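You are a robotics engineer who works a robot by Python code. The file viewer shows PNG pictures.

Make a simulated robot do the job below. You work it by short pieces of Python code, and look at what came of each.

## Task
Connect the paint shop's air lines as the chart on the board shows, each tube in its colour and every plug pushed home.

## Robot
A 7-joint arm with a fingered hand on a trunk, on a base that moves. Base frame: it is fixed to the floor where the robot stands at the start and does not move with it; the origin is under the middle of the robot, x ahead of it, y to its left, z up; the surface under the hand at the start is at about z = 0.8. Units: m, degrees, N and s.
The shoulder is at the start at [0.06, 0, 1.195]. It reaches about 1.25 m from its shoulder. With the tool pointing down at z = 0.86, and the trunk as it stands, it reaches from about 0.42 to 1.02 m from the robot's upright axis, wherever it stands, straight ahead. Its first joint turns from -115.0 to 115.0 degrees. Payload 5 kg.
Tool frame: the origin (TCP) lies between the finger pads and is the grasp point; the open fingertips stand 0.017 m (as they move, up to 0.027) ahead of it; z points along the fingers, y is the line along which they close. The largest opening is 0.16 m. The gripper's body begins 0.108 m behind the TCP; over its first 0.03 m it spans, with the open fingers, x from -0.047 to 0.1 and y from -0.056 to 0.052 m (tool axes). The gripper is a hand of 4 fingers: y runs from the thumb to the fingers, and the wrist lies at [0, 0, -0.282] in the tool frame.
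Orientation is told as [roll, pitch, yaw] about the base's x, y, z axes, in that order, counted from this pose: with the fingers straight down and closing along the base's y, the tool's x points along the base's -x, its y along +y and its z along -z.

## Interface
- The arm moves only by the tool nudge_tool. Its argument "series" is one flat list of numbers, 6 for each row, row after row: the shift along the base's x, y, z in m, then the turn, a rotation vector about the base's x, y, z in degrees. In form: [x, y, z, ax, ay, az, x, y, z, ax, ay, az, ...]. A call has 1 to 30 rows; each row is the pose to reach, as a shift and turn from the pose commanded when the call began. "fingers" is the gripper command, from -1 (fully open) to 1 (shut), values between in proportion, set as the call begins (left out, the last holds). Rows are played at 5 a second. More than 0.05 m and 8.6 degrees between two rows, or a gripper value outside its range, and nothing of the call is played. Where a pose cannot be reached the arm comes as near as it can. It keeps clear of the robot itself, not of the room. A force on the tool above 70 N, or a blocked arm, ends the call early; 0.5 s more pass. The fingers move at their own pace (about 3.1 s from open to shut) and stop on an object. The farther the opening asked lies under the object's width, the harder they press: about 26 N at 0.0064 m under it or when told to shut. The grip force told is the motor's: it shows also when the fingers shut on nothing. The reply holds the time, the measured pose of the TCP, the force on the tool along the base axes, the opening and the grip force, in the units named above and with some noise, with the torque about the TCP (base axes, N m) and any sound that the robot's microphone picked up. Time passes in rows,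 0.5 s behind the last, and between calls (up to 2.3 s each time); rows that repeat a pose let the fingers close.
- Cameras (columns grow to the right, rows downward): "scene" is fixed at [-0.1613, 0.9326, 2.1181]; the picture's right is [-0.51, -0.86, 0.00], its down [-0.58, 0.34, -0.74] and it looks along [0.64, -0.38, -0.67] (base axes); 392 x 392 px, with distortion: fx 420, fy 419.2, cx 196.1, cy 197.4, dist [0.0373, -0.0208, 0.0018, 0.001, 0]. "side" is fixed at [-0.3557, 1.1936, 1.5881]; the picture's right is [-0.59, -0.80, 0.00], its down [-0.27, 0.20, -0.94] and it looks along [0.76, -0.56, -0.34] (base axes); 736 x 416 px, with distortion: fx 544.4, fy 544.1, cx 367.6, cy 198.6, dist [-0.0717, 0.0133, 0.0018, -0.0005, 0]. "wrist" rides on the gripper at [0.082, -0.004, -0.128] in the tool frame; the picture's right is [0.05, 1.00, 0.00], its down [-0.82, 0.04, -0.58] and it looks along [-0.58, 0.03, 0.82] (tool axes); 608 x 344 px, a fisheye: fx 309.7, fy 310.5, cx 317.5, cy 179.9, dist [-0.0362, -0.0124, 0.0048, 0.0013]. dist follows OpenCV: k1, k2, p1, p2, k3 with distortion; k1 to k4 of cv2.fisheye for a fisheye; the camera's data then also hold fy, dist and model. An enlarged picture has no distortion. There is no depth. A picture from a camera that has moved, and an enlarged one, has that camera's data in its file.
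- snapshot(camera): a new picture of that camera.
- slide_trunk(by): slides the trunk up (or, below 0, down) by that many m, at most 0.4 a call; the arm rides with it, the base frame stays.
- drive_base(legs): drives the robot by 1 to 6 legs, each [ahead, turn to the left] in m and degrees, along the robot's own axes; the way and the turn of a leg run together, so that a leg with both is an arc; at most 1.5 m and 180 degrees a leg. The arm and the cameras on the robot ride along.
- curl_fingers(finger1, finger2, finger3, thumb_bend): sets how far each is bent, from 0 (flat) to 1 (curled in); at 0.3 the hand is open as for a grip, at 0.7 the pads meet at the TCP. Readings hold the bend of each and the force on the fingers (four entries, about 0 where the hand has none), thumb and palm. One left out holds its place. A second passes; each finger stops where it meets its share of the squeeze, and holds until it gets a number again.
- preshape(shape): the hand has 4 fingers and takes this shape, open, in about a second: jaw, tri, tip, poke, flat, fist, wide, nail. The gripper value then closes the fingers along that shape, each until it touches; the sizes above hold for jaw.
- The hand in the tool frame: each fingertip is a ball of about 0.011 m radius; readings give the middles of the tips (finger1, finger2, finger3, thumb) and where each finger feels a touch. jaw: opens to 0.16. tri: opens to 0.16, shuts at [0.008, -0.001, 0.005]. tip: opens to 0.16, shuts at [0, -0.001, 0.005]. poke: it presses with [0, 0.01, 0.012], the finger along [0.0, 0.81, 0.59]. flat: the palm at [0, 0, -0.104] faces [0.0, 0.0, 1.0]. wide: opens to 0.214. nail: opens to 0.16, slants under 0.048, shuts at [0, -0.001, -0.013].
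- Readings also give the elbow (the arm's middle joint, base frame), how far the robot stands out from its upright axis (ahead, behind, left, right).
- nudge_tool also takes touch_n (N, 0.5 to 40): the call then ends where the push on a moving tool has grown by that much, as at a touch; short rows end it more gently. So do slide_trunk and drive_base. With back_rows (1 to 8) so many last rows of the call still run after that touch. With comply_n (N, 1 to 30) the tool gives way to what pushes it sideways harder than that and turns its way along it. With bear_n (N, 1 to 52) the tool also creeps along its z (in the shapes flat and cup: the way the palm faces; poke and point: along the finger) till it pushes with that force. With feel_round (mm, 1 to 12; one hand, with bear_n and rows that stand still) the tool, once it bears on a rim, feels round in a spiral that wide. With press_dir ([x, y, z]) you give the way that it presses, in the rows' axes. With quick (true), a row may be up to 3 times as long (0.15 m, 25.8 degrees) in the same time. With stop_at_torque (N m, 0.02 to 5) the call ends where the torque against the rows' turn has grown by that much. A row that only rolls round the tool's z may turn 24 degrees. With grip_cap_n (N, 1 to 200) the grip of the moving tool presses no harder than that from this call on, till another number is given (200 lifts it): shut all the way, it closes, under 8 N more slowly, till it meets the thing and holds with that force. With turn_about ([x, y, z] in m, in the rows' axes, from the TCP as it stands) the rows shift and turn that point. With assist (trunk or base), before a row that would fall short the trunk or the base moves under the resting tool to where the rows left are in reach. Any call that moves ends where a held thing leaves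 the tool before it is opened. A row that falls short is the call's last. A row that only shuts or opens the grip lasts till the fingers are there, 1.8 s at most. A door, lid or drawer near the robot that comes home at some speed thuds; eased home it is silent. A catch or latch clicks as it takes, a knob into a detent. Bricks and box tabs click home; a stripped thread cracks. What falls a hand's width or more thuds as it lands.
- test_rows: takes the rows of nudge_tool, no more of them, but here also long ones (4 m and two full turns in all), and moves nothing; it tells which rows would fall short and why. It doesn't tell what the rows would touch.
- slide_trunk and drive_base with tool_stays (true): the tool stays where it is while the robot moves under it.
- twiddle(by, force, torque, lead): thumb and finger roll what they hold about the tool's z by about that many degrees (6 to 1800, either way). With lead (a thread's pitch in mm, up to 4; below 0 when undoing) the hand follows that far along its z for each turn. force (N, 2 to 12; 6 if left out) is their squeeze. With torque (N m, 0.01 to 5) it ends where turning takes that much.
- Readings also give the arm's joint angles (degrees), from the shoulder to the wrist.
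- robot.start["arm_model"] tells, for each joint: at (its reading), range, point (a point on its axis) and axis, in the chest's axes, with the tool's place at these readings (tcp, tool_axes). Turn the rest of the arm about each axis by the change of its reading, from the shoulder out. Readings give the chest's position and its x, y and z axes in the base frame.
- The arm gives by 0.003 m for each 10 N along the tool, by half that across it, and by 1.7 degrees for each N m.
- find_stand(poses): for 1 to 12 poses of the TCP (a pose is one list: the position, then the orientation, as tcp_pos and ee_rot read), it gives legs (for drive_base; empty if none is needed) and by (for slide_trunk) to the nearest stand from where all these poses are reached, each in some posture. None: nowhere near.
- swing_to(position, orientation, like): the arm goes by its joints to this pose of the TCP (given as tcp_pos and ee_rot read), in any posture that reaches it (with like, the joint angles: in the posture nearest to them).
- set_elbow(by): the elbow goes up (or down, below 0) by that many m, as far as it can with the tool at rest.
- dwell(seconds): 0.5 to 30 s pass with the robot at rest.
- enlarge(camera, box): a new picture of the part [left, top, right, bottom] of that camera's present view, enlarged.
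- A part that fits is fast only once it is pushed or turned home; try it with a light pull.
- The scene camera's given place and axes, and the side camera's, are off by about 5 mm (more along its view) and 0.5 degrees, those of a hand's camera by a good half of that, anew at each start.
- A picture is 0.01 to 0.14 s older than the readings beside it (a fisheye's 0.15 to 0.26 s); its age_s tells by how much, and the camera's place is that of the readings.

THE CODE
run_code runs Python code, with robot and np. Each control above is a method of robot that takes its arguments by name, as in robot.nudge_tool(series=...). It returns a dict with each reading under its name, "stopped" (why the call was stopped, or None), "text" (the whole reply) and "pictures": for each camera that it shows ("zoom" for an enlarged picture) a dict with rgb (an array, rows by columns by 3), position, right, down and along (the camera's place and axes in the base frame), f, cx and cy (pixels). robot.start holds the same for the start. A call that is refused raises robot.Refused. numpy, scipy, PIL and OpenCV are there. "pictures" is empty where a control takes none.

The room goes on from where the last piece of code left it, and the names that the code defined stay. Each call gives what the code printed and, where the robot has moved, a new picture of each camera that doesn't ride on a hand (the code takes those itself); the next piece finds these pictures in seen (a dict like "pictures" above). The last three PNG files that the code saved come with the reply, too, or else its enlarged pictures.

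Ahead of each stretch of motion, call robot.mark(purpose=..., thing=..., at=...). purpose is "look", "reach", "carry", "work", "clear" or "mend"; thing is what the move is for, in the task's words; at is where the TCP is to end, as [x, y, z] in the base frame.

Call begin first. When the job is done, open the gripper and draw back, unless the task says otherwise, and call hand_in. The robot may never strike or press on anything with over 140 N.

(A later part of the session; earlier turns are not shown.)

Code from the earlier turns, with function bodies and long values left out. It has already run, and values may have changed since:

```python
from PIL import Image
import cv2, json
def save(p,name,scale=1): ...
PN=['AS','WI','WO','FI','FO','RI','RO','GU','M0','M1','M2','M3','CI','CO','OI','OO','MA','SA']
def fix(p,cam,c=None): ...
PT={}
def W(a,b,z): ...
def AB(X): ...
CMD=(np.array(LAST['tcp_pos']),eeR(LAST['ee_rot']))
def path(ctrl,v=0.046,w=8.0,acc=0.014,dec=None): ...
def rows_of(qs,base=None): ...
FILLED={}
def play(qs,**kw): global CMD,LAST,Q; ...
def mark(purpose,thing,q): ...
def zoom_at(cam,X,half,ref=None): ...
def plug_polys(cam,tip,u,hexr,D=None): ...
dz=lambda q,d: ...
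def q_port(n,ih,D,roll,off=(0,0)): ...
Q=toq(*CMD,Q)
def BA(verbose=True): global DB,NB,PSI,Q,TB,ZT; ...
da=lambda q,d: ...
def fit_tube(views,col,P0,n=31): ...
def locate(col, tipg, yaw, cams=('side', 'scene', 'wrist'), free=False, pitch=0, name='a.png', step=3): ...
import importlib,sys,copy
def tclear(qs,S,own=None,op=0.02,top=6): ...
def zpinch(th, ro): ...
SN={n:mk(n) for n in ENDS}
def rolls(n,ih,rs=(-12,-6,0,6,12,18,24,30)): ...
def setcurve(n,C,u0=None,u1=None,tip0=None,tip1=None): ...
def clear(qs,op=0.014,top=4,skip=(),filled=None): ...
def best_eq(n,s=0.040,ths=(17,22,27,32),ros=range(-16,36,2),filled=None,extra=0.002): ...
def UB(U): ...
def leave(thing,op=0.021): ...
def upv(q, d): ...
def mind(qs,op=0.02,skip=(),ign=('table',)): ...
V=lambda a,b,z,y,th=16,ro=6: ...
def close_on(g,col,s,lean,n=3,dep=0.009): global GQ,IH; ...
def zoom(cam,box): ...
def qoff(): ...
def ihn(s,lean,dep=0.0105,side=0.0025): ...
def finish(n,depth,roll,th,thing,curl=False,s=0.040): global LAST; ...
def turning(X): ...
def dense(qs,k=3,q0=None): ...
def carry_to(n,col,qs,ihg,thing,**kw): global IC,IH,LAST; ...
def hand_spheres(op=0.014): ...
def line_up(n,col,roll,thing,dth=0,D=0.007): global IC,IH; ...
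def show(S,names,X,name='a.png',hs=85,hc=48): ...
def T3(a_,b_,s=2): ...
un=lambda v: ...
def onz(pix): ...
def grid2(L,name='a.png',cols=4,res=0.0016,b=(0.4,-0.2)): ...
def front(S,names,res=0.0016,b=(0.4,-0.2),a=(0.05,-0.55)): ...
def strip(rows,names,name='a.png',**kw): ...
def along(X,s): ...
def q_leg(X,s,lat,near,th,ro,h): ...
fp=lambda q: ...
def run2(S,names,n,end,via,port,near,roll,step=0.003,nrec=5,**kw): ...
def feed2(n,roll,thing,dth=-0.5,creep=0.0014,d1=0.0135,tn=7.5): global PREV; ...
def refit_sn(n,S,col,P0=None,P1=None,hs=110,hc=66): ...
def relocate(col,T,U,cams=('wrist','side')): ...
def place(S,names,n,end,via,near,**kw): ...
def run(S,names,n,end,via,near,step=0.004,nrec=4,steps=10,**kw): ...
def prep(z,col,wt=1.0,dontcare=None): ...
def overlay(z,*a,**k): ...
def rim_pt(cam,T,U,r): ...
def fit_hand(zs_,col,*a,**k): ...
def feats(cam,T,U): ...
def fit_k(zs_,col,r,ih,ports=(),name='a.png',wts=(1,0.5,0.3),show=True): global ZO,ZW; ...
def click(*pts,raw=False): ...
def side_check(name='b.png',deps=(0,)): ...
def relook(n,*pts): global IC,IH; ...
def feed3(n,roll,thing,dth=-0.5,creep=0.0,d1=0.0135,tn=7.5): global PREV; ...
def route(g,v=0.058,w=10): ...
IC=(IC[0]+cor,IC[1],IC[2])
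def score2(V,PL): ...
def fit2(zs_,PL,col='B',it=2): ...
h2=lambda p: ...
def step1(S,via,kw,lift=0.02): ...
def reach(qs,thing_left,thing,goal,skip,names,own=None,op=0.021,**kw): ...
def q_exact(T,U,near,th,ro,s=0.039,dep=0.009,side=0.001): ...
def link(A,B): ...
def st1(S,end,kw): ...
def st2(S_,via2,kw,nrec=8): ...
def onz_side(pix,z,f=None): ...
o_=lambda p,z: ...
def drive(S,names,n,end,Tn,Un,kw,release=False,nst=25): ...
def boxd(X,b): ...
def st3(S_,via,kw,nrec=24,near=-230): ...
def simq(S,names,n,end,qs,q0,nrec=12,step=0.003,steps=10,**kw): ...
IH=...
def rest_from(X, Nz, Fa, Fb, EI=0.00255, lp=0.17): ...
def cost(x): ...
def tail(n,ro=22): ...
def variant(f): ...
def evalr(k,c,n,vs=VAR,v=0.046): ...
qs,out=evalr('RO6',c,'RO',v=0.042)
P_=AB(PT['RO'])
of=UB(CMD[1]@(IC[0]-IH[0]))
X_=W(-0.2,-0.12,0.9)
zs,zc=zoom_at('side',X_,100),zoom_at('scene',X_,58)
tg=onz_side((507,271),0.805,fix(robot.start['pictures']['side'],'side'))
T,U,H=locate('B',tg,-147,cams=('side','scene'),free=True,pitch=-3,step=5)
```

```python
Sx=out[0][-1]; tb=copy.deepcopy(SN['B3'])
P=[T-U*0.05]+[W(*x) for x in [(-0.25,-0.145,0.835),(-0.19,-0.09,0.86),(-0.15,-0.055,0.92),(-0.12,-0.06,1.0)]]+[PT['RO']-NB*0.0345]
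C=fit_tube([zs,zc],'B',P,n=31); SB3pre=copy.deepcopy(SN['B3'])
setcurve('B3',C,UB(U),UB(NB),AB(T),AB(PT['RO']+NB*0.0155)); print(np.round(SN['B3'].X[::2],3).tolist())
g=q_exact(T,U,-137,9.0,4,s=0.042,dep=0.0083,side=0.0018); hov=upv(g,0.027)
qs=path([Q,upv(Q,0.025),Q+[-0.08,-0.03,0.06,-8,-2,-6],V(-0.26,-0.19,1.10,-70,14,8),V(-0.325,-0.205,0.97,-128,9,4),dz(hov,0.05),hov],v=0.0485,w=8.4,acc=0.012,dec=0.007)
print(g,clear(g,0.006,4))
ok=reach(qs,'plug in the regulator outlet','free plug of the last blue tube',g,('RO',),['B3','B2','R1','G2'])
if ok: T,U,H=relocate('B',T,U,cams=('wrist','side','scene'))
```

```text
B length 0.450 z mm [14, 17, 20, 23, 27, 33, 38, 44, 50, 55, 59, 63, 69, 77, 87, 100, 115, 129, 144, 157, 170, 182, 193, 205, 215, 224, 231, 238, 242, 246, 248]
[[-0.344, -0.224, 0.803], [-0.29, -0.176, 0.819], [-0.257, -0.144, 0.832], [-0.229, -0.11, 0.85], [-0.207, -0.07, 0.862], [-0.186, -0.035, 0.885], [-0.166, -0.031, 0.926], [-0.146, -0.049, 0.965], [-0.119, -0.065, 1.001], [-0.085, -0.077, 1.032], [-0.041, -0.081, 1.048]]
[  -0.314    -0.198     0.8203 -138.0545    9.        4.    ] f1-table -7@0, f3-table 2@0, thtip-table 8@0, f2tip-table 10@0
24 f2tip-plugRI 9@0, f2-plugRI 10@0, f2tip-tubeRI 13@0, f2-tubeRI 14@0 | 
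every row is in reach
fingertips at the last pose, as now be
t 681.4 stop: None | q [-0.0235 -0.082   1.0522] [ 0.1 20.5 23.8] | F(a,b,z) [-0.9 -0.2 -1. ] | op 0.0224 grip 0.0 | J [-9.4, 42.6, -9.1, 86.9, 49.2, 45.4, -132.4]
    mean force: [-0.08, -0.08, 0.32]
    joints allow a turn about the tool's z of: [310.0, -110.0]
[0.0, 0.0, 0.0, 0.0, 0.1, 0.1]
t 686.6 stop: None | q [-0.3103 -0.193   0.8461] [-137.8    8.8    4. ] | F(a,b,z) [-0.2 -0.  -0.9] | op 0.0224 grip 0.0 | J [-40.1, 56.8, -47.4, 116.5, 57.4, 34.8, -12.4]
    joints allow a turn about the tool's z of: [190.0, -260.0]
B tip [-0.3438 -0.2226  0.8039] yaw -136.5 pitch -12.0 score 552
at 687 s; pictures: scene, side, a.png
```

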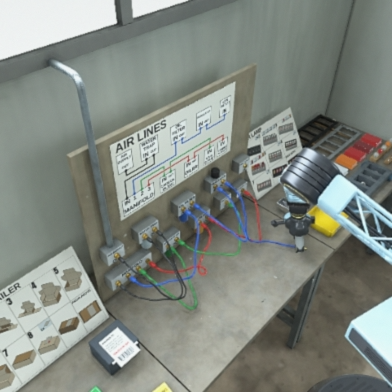

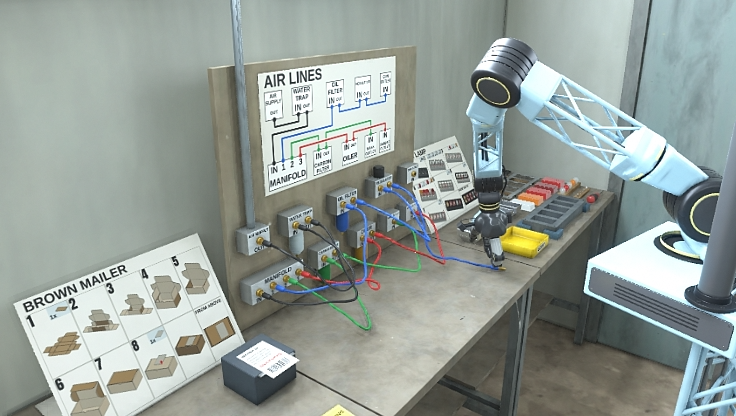

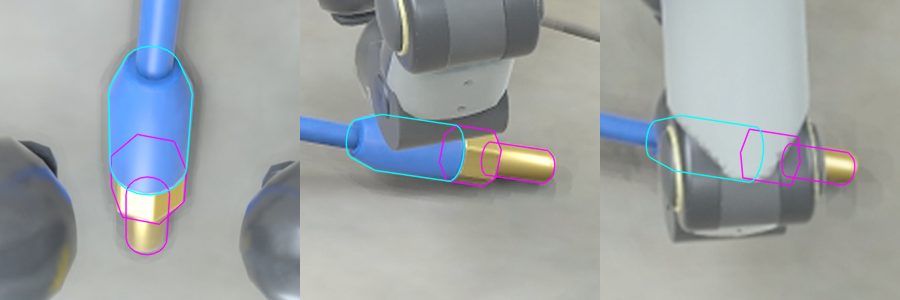

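```python
g=q_exact(T,U,-137,8.5,4,s=0.042,dep=0.0083,side=0.0018)+qoff(); print(g,zpinch(g[4],g[5]))
qs=path([Q,upv(g,0.010),g],v=0.009,w=4,acc=0.005,dec=0.002); print(clear(qs,0.021,4))
r=play(qs); print(r['finger forces'])
if not r['stopped'] and max(r['finger forces'])<6: r=close_on(g,'B',0.042,18,2)
```

```text
[  -0.3153   -0.1972    0.8208 -137.3861    8.5       4.    ] 0.8133180721527363
thtip-table 8@5, f2tip-table 11@5, th-table 12@5, f1-table 14@5
t 688.1 stop: None | q [-0.3134 -0.1951  0.8216] [-137.3    8.3    4.2] | F(a,b,z) [ 1.   0.3 -0.2] | op 0.0224 grip 0.0 | J [-37.6, 58.0, -44.4, 116.4, 60.2, 32.2, -15.6]
    joints allow a turn about the tool's z of: [200.0, -260.0]
[0.0, 0.0, 0.1, 0.0, 0.1, 0.0]
t 689.9 stop: None | q [-0.313  -0.1953  0.8213] [-137.3    8.3    4.2] | F(a,b,z) [1.  0.  0.7] | op 0.0041 grip 10.7 | J [-37.6, 58.1, -44.4, 116.4, 60.2, 32.2, -15.6]
    mean force: [0.32, 0.25, 0.18]
    touch: [-, [-0.002, 0.0048, -0.0016], -, [-0.001, -0.0086, -0.0029]]
    joints allow a turn about the tool's z of: [200.0, -260.0]
[0.0, 8.5, 0.1, 0.0, 8.6, 0.0] [0.0004, 0.0122, -0.0112] [0.0004, -0.0176, -0.013]
in hand: s 44.0 depth 9.4 side 2.9 | lean 19.2 skew -0.7 | score 320 [ 1.8 -2.9 -0.5  0.7 -1.2 81.4]
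at 690 s; pictures: scene, side, a.png
```

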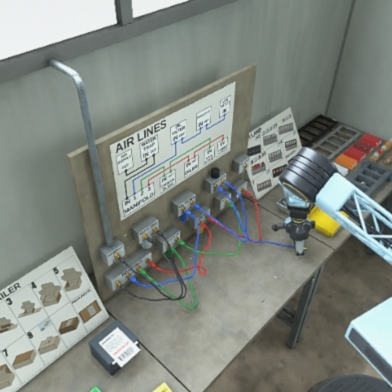

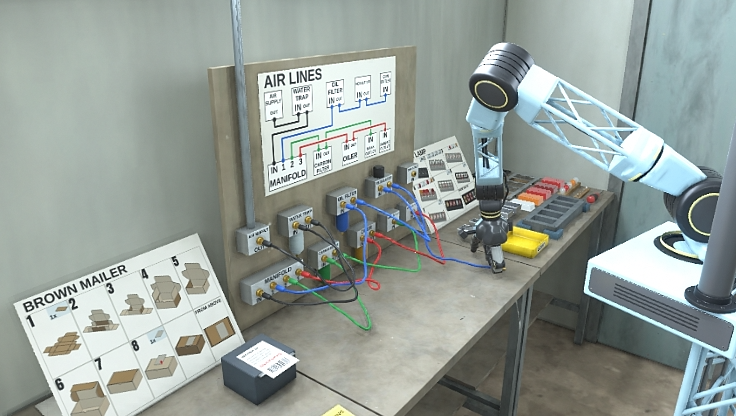

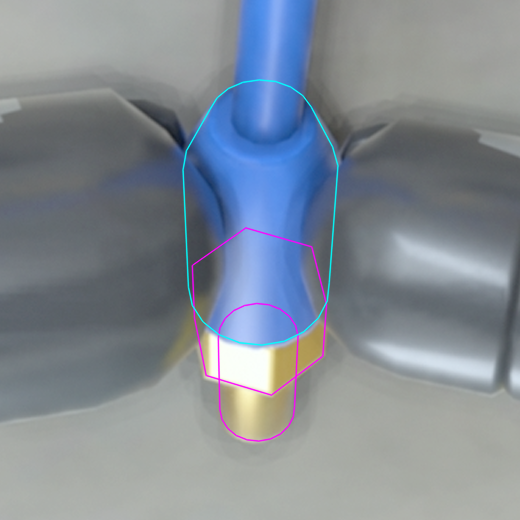

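```python
ihg=ihn(0.0425,16); rolls('GU',ihg,rs=(16,20,24,28)); best_eq('GU',ths=(20,25))
pre=q_port('GU',ihg,0.012,24)
qs=path([Q,Q+[0,0,0.025,0,0,0],V(-0.325,-0.21,0.93,-120,14,5),V(-0.31,-0.245,1.04,-65,19,10),V(-0.21,-0.24,1.08,-12,18,20),da(dz(pre,0.004),-0.045),pre],v=0.044,w=8.2,acc=0.012,dec=0.008)
print(len(qs),clear(dense(qs),0.006,4),'|',tclear(dense(qs)[6:],{k:SN[k] for k in ['B2','R1','G2']},None,0.006,4))
t=robot.test_rows(series=rows_of(qs))['text']; print(t[:100])
if t.startswith('every') and len(qs)<=29: r=carry_to('GU','B',qs,ihg,'last blue tube to the gun outlet',fingers=1.0)
```

```text
GU 16 f3-blkRE 5@0, f3-knob 23@0, thtip-blkGU 24@0, f2tip-blkGU 25@0
GU 20 f3-blkRE 12@0, thtip-blkGU 24@0, f2tip-blkGU 25@0, th-blkGU 25@0
GU 24 f3-blkRE 19@0, thtip-blkGU 24@0, f2tip-blkGU 25@0, th-blkGU 25@0
GU 28 thtip-blkGU 24@0, f3-blkRE 25@0, f2tip-blkGU 25@0, th-blkGU 25@0
GU th 20 best roll 32 thtip-blkGU 20@0, f2tip-blkGU 21@0, th-blkGU 21@0 | ok [18, 20, 22, 24, 26, 28, 30, 32, 34]
GU th 25 best roll 34 thtip-blkGU 20@0, f2tip-blkGU 21@0, th-blkGU 22@0 | ok [18, 20, 22, 24, 26, 28, 30, 32, 34]
23 f1-table -4@0, f3-table 5@0, thtip-table 11@0, f2tip-table 13@0 | 
every row is in reach
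fingertips at the last pose, as now bent (base frame): [[0.827, 0.119, 1.094],
t 694.9 stop: None | q [-0.0529 -0.2255  1.062 ] [ 0.2 15.6 24.1] | F(a,b,z) [ 0.2 -1.  -0.9] | op 0.0019 grip 12.0 | J [3.4, 45.3, -6.3, 78.9, 39.6, 57.3, -132.8]
    touch: [-, [-0.0014, 0.0049, -0.0019], -, [-0.0003, -0.0082, -0.0006]]
    joints allow a turn about the tool's z of: [320.0, -100.0]
[0.0, 11.2, 0.0, 0.1, 11.4, 0.0]
reg ['GU'] mm [ 1.6 -0.2  0.1] deg [ 0.    0.03 -0.  ] res 0.1
in hand: s 44.2 depth 10.7 side 2.7 | lean 17.3 skew 0.4 | score 373 [ 1.5 -0.2 -0.3 -0.4 -1.3 90.6]
tip from port (a,b,z) mm [-9.8  2.2 -0.6] yaw 0.3 pitch -1.7 | tool seen - cmd mm [0.8 2.  1. ]
at 695 s; pictures: scene, side, a.png
```

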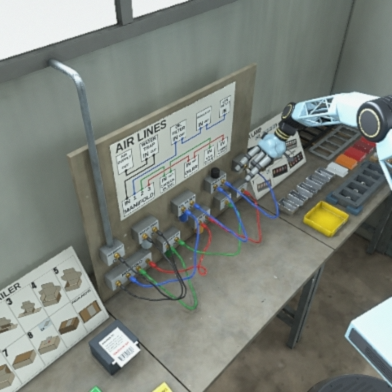

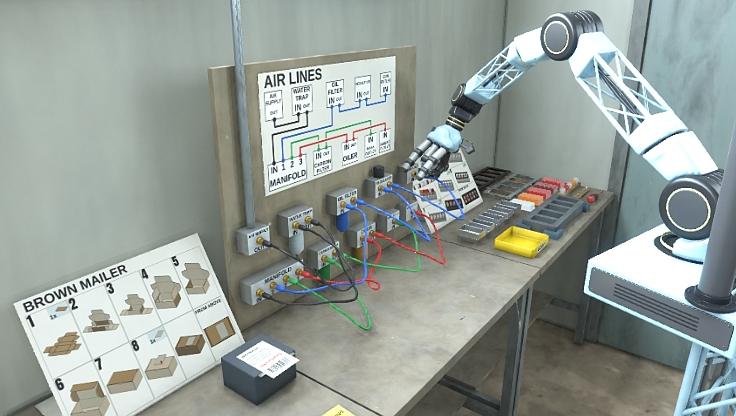

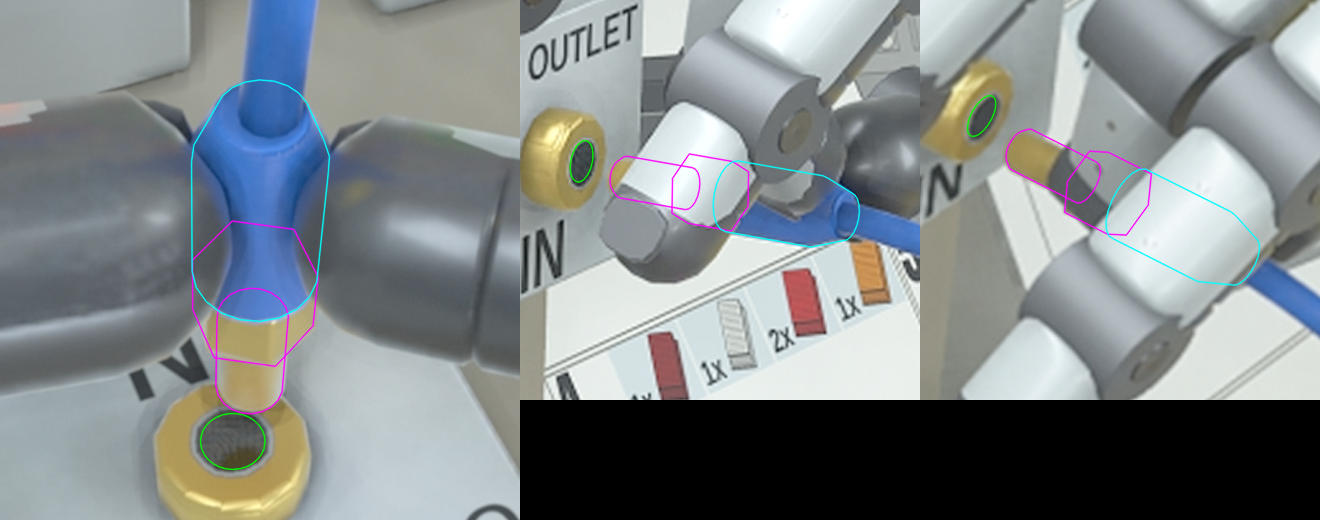

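```python
r=feed3('GU',24,'last blue tube into the gun outlet',dth=-0.5,creep=0.0002)
```

```text
13 f3-blkRE 21@12, thtip-blkGU 29@12, f2tip-blkGU 30@12
t 698.3 stop: stopped in row 13: the force on the tool changed by as much as was asked; the commanded pose now lies on the row's line, as far along as the tool got | q [-0.0327 -0.2284  1.0603] [ 0.7 17.2 24. ] | F(a,b,z) [-0.9 -0.1  0.6] | op 0.0016 grip 25.9 | J [3.8, 47.0, -5.4, 76.1, 39.8, 56.8, -132.8]
    touch: [-, [-0.0022, 0.0054, -0.0015], -, [-0.0015, -0.0075, -0.0014]]
    joints allow a turn about the tool's z of: [320.0, -90.0]
    stopped in row 13: the force on the tool changed by as much as was asked; the commanded pose now lies on the row's line, as far along as the tool got
[0.0, 22.2, 0.0, 0.0, 21.9, 0.1]
   tip by readings mm [11.3 -1.   0.1] yaw 0.3 pitch -0.2
at 698 s; pictures: scene, side, b.png
```

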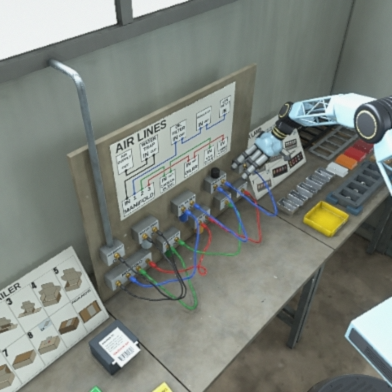

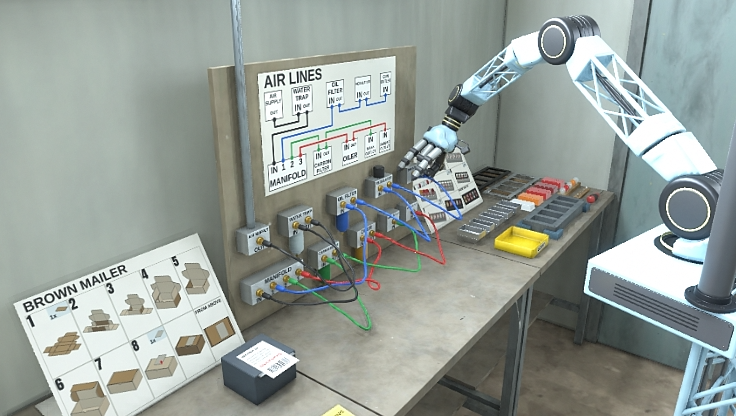

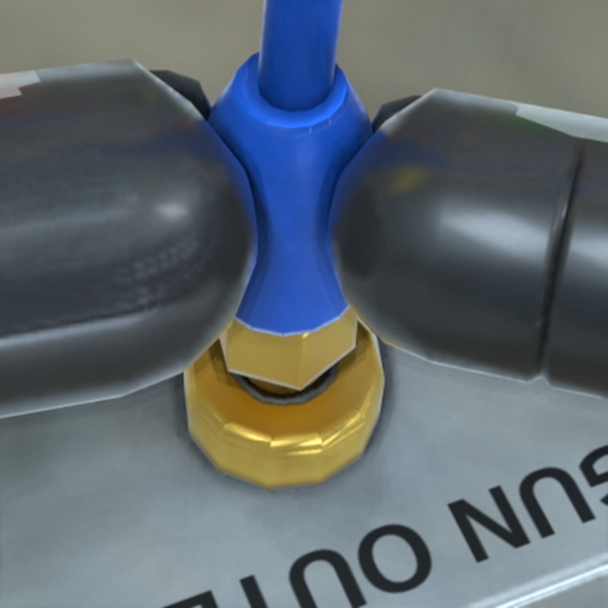

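```python
r=finish('GU',0.010,25,21,'last blue tube home in the gun outlet')
```

```text
offset [0.8 2.2 0.7]
f3-blkRE 26@0, thtip-blkGU 27@0, f2tip-blkGU 28@0 | home f3-blkRE 14@0, thtip-blkGU 20@0, f2tip-blkGU 21@0
t 700.9 stop: None | q [-0.0315 -0.2216  1.05  ] [ 0.2 20.8 24.7] | F(a,b,z) [0.5 0.4 0.4] | op 0.02 grip 0.1 | J [5.1, 46.1, -3.3, 79.9, 43.3, 51.6, -135.9]
    joints allow a turn about the tool's z of: [320.0, -100.0]
t 702.6 stop: None | q [-0.0315 -0.2218  1.0501] [ 0.1 20.8 24.8] | F(a,b,z) [-0.6 -0.8  0. ] | op 0.0076 grip 26.2 | J [5.1, 46.2, -3.3, 79.8, 43.3, 51.6, -135.8]
    mean force: [0.19, -0.18, -0.01]
    touch: [-, [0.0004, 0.006, -0.0125], -, [0.001, -0.0072, -0.0139]]
    joints allow a turn about the tool's z of: [320.0, -100.0]
[0.1, 21.5, 0.0, 0.1, 22.5, 0.0] [0.0002, 0.0136, -0.0119] [-0.0005, -0.0171, -0.0154]
t 704.5 stop: None | q [-0.0244 -0.2239  1.05  ] [ 0.2 20.9 24.9] | F(a,b,z) [-25.9   2.9   0. ] | op 0.0082 grip 26.5 | J [5.0, 47.2, -3.2, 78.1, 43.0, 52.0, -135.0]
    touch: [-, [0.0004, 0.0065, -0.0131], -, [-0.0001, -0.0081, -0.0152]]
    joints allow a turn about the tool's z of: [320.0, -100.0]
    heard: snap
[0.0, 25.7, 0.0, 0.0, 23.8, 0.0]
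t 705.5 stop: None | q [-0.027  -0.222   1.0498] [ 0.3 21.2 24.9] | F(a,b,z) [11.5 -0.7  0.5] | op 0.0071 grip 25.7 | J [5.3, 46.5, -2.8, 79.2, 43.0, 51.5, -135.5]
    touch: [-, [0.0, 0.005, -0.0127], -, [0.0003, -0.0082, -0.014]]
    joints allow a turn about the tool's z of: [320.0, -100.0]
SNAPPED
at 706 s; pictures: scene, side, b.png
```

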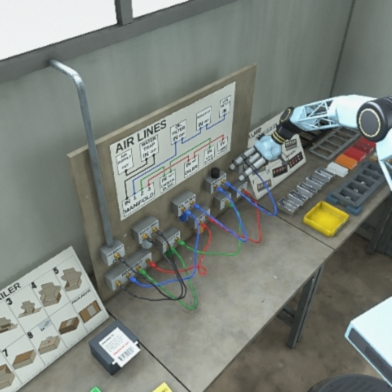

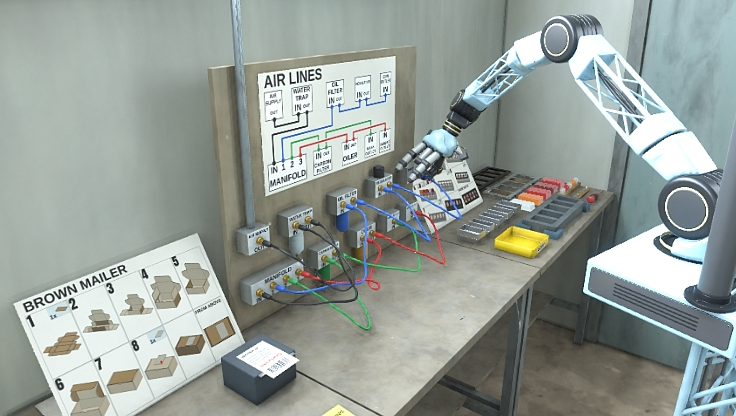

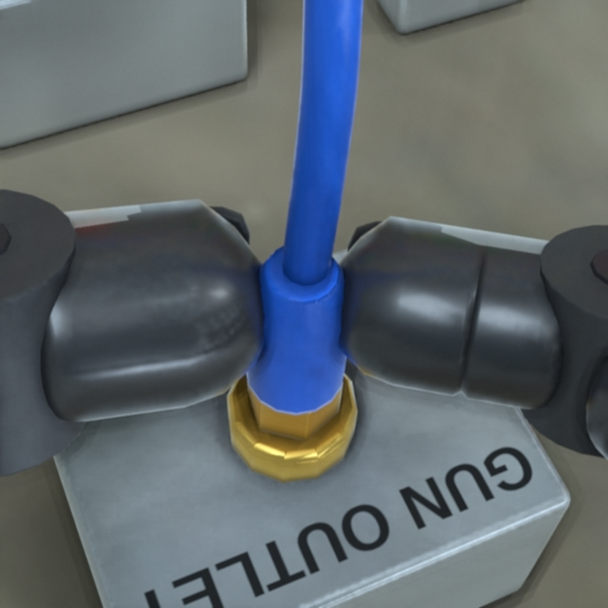

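```python
FILLED['GU']='B'
def seat_sheet(name):
    tiles=[]
    for n in PN:
        z=zoom_at('side',PT[n]-NB*0.012,24); im=overlay(z,PT[n]+NB*0.0155,NB,0.,size=260); raw=im.copy()
        cam=fix(z,'side'); P=plug_polys(cam,PT[n]+NB*0.0155,NB,0.); A=np.vstack([p for c,p in P]); c=(A.max(0)+A.min(0))/2; h=(A.max(0)-A.min(0)).max()*0.62; s=260/(2*h)
        M=np.array([[s,0,130-s*c[0]],[0,s,130-s*c[1]]]); im=cv2.warpAffine(z['rgb'],M,(260,260),flags=cv2.INTER_CUBIC)
        for k,p in P:
            if k==2: cv2.polylines(im,[np.round((p*s+M[:,2])*16).astype(np.int32)],True,(255,255,255),1,cv2.LINE_AA,4)
        cv2.putText(im,n+' '+FILLED[n],(4,250),cv2.FONT_HERSHEY_SIMPLEX,0.7,(255,255,0),2); tiles.append(im)
    Image.fromarray(np.vstack([np.hstack(tiles[i:i+6]) for i in (0,6,12)])).save(name)
print(PN); seat_sheet('a.png')
z=zoom('side',[240,50,420,200]); save(z,'b.png',2)
z=zoom('side',[225,160,480,340]); save(z,'c.png',2.2)
```

```text
['AS', 'WI', 'WO', 'FI', 'FO', 'RI', 'RO', 'GU', 'M0', 'M1', 'M2', 'M3', 'CI', 'CO', 'OI', 'OO', 'MA', 'SA']
at 706 s; pictures: a.png, b.png, c.png
```

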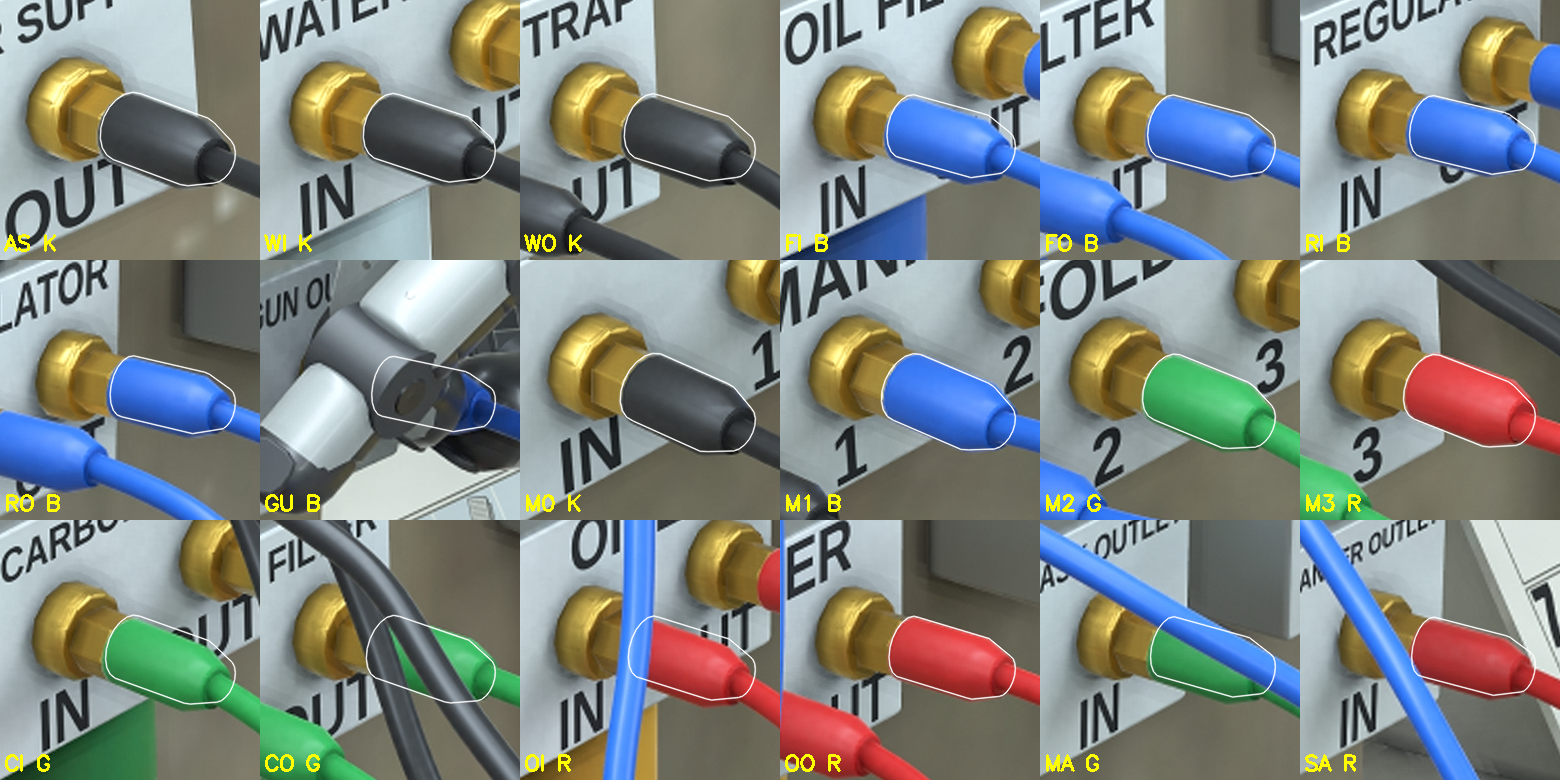

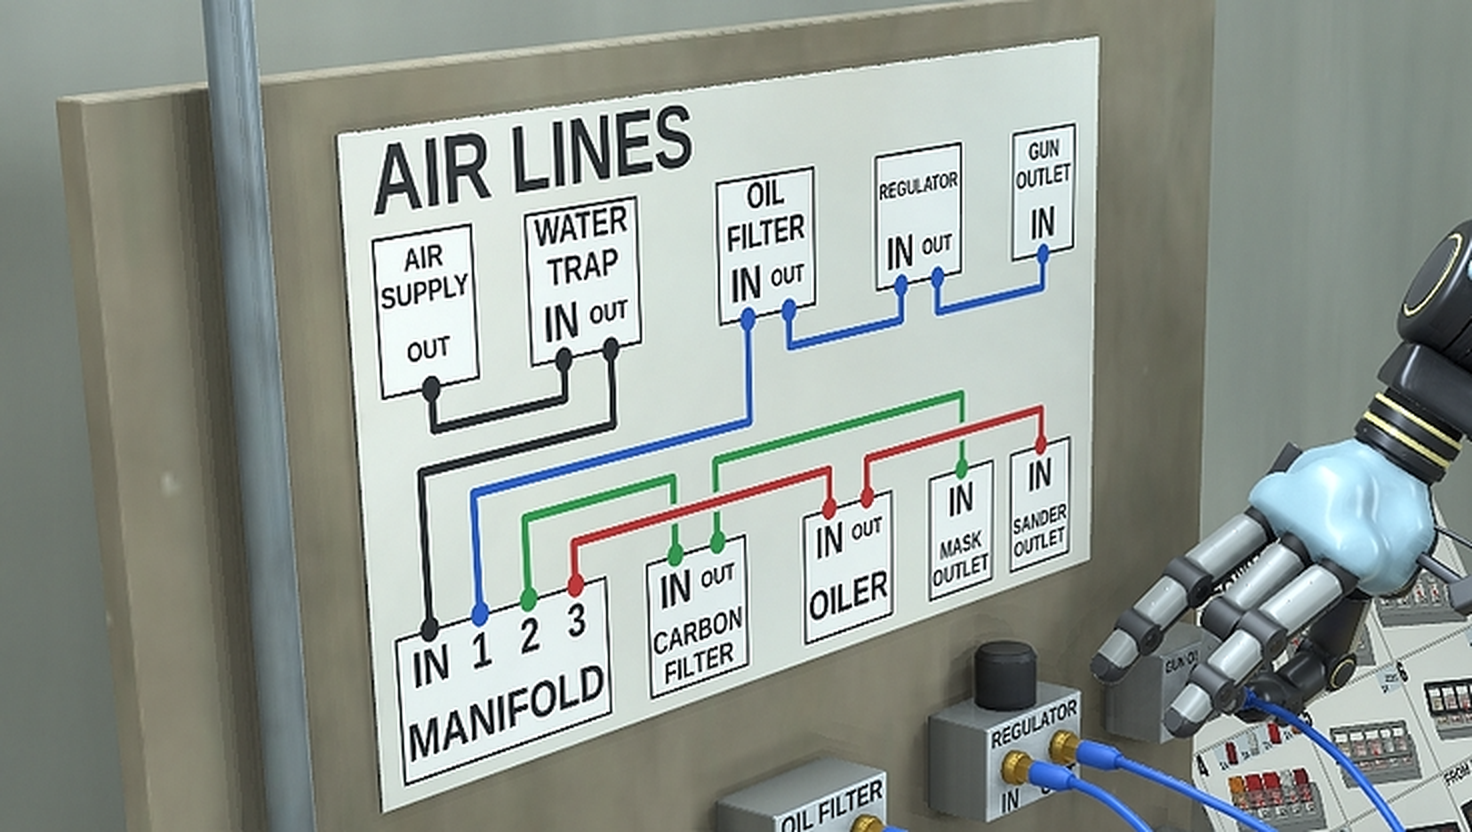

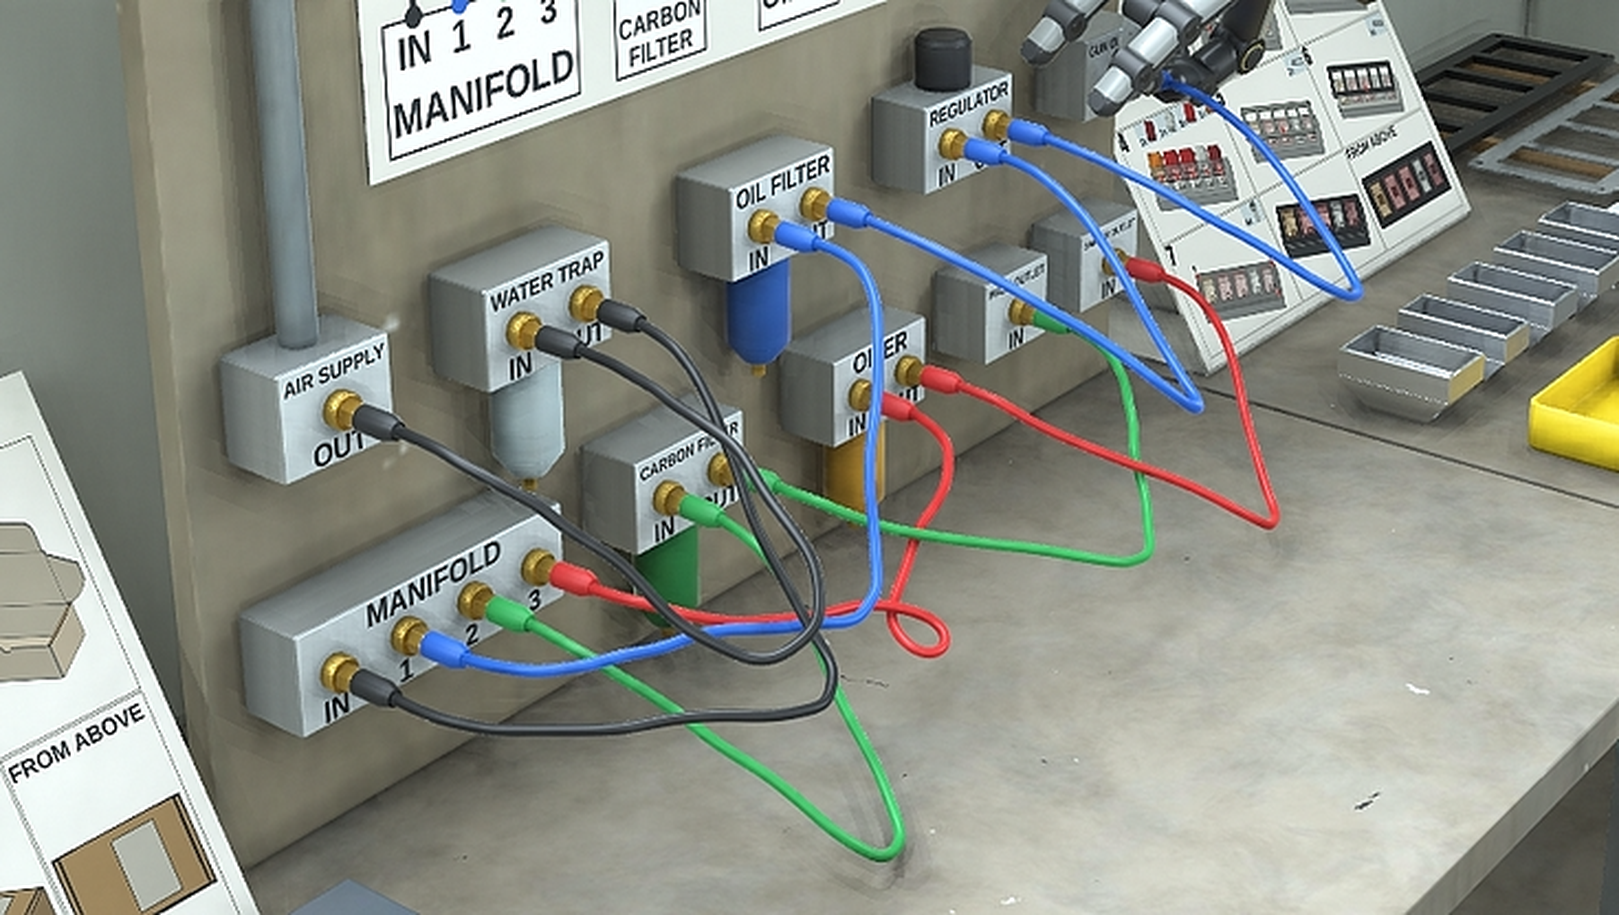

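```python
endq=V(-0.30,-0.26,1.22,0,12,6)
qs=path([Q,upv(Q,0.03),upv(Q,0.08)+[-0.05,0,0.01,0,0,0],V(-0.22,-0.265,1.20,0,15,12),endq],v=0.045,w=8,acc=0.012,dec=0.008)
ok=True
for i,q in enumerate(qs):
    op=min(0.16,0.021+0.011*(i+2)); d=mind(q,op,('GU',)); ok&=d>0.005
    print(i,np.round(q,3),round(op,3),clear(q,op,2,('GU',)))
t=robot.test_rows(series=rows_of(qs))['text']; print(t[:40],ok)
if ok and t.startswith('every'):
    leave('plug in the gun outlet',0.021)
    mark('clear','hand away from the air lines',endq); r=play(qs,fingers=-1.0)
    seat_sheet('a.png'); save(zoom('side',[200,130,560,333]),'c.png',2)
    p0=robot.start['pictures']['side']['rgb']; p1=robot.snapshot(camera='side')['pictures']['side']['rgb']
    Image.fromarray(np.vstack([p0,p1])).resize((1104,1248),Image.LANCZOS).save('b.png')
```

```text
0 [-0.032 -0.226  1.056  0.    20.999 24.999] 0.043 thtip-blkGU 29@0, f2tip-blkGU 30@0
1 [-0.042 -0.232  1.07   0.    20.975 24.945] 0.054 
2 [-0.062 -0.24   1.09   0.    20.799 24.564] 0.065 
3 [-0.094 -0.248  1.115  0.    20.216 23.302] 0.076 
4 [-0.13  -0.254  1.14   0.    19.12  20.927] 0.087 
5 [-0.166 -0.259  1.164  0.    17.622 17.698] 0.098 
6 [-0.204 -0.261  1.184  0.    15.975 14.192] 0.109 
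7 [-0.237 -0.262  1.199  0.    14.552 11.211] 0.12 
8 [-0.263 -0.262  1.209  0.    13.449  8.935] 0.131 
9 [-0.283 -0.261  1.215  0.    12.669  7.345] 0.142 
10 [-0.295 -0.26   1.219  0.    12.193  6.386] 0.153 
11 [-0.3  -0.26  1.22  0.   12.    6.  ] 0.16 
every row is in reach
fingertips at the  True
t 707.9 stop: None | q [-0.0263 -0.2206  1.0498] [ 0.1 20.9 25. ] | F(a,b,z) [ 0.6  0.6 -0.7] | op 0.0215 grip 0.0 | J [5.3, 46.6, -2.8, 79.0, 42.9, 51.6, -135.2]
    mean force: [0.21, -0.37, -0.24]
    joints allow a turn about the tool's z of: [320.0, -100.0]
[0.0, 0.0, 0.1, 0.1, 0.0, 0.1]
t 710.9 stop: None | q [-0.3021 -0.2603  1.2197] [ 0.  12.1  6. ] | F(a,b,z) [ 0.   0.  -0.1] | op 0.1594 grip 0.1 | J [2.4, 12.0, -11.8, 109.0, 17.1, 52.8, -128.8]
    joints allow a turn about the tool's z of: [340.0, -40.0]
at 711 s; pictures: scene, side, a.png, c.png, b.png
```

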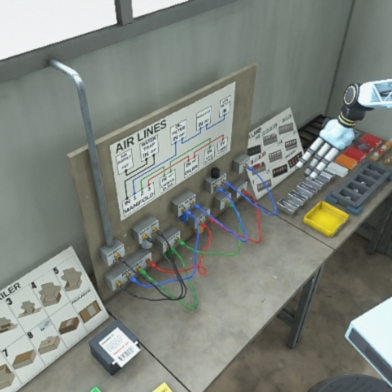

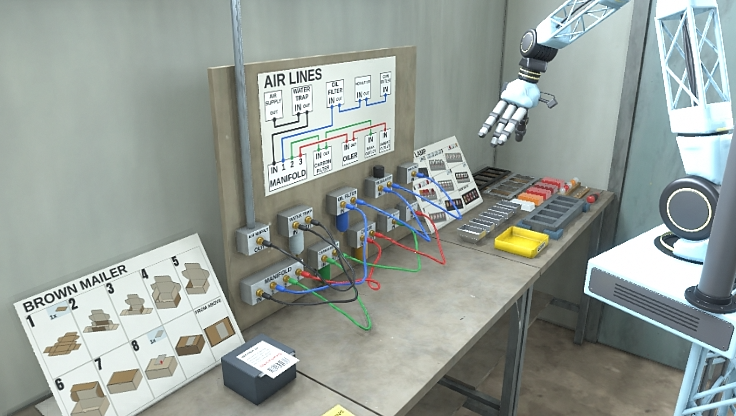

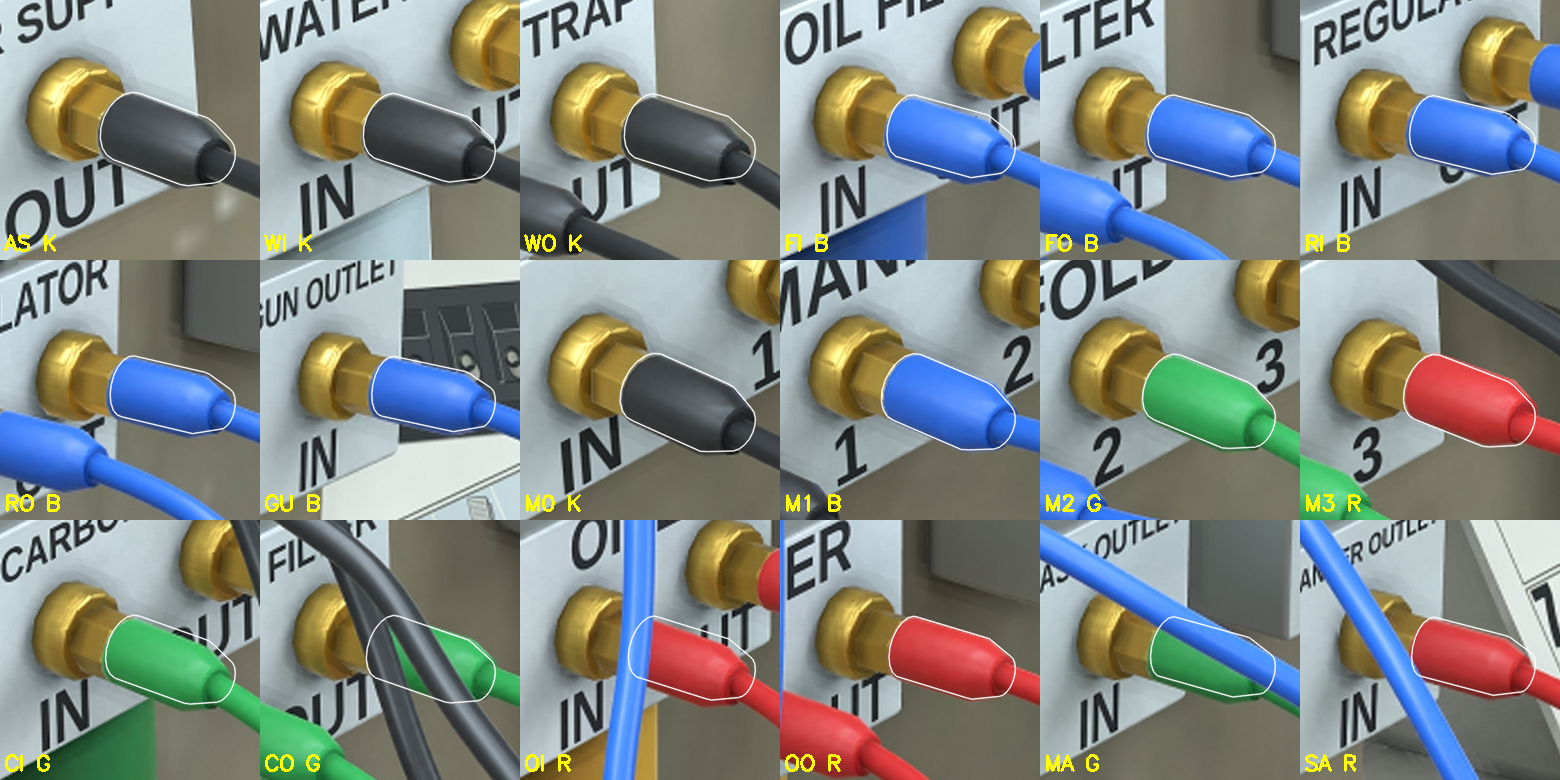

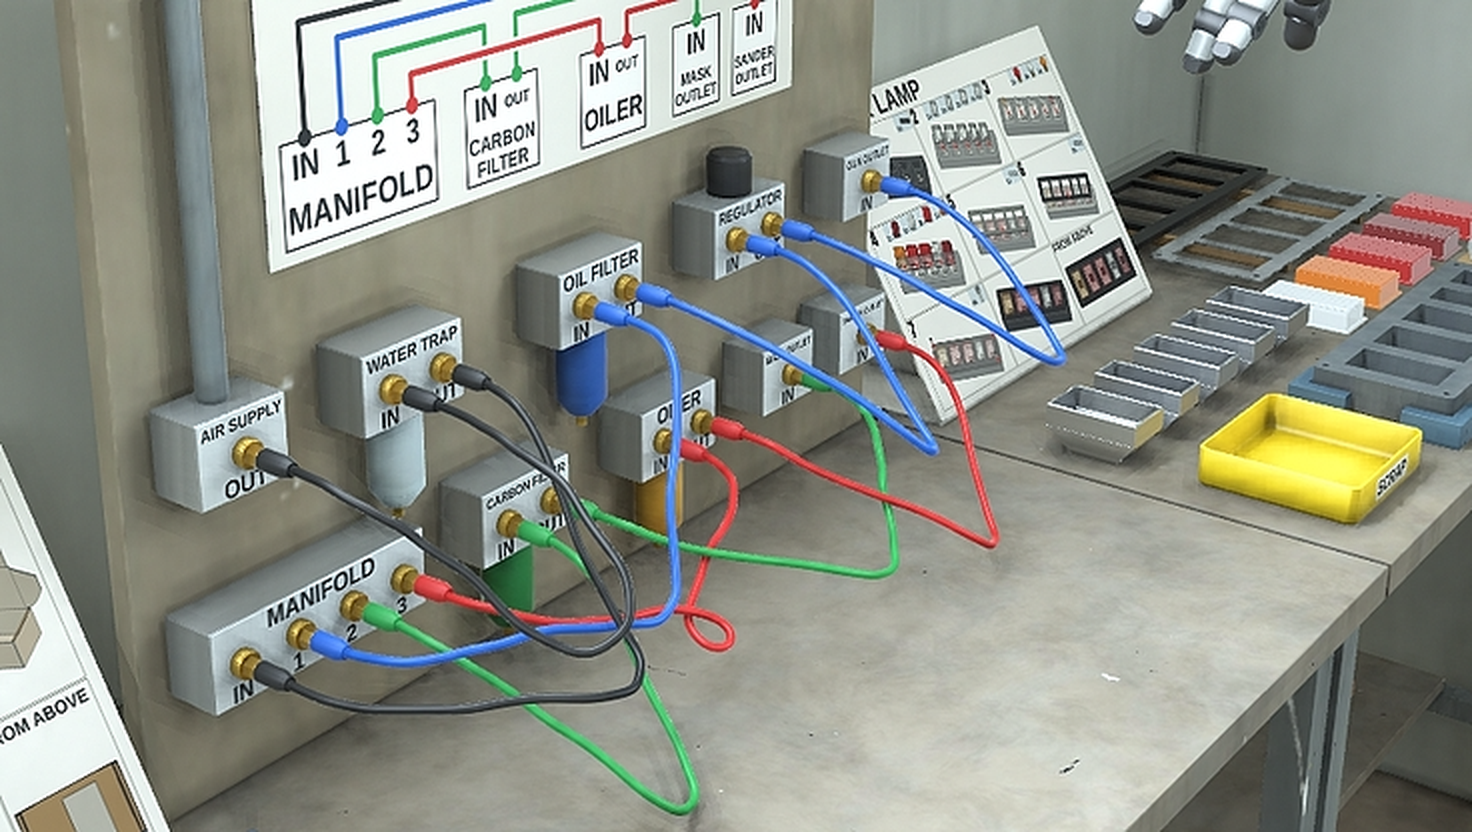

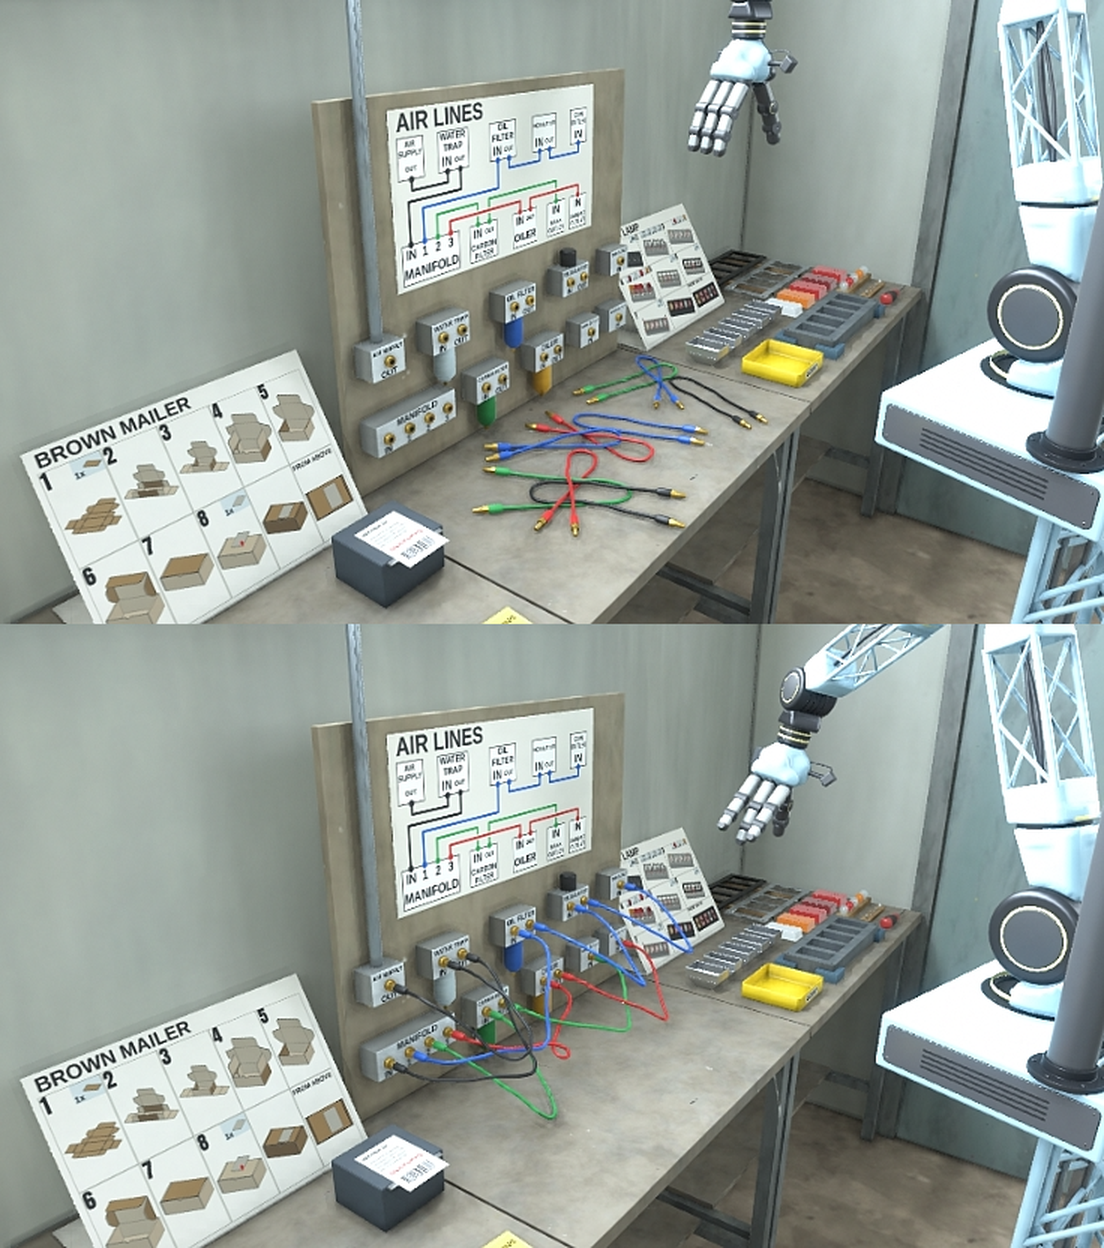

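Request:
hand_in()

```text
Handed in.
```

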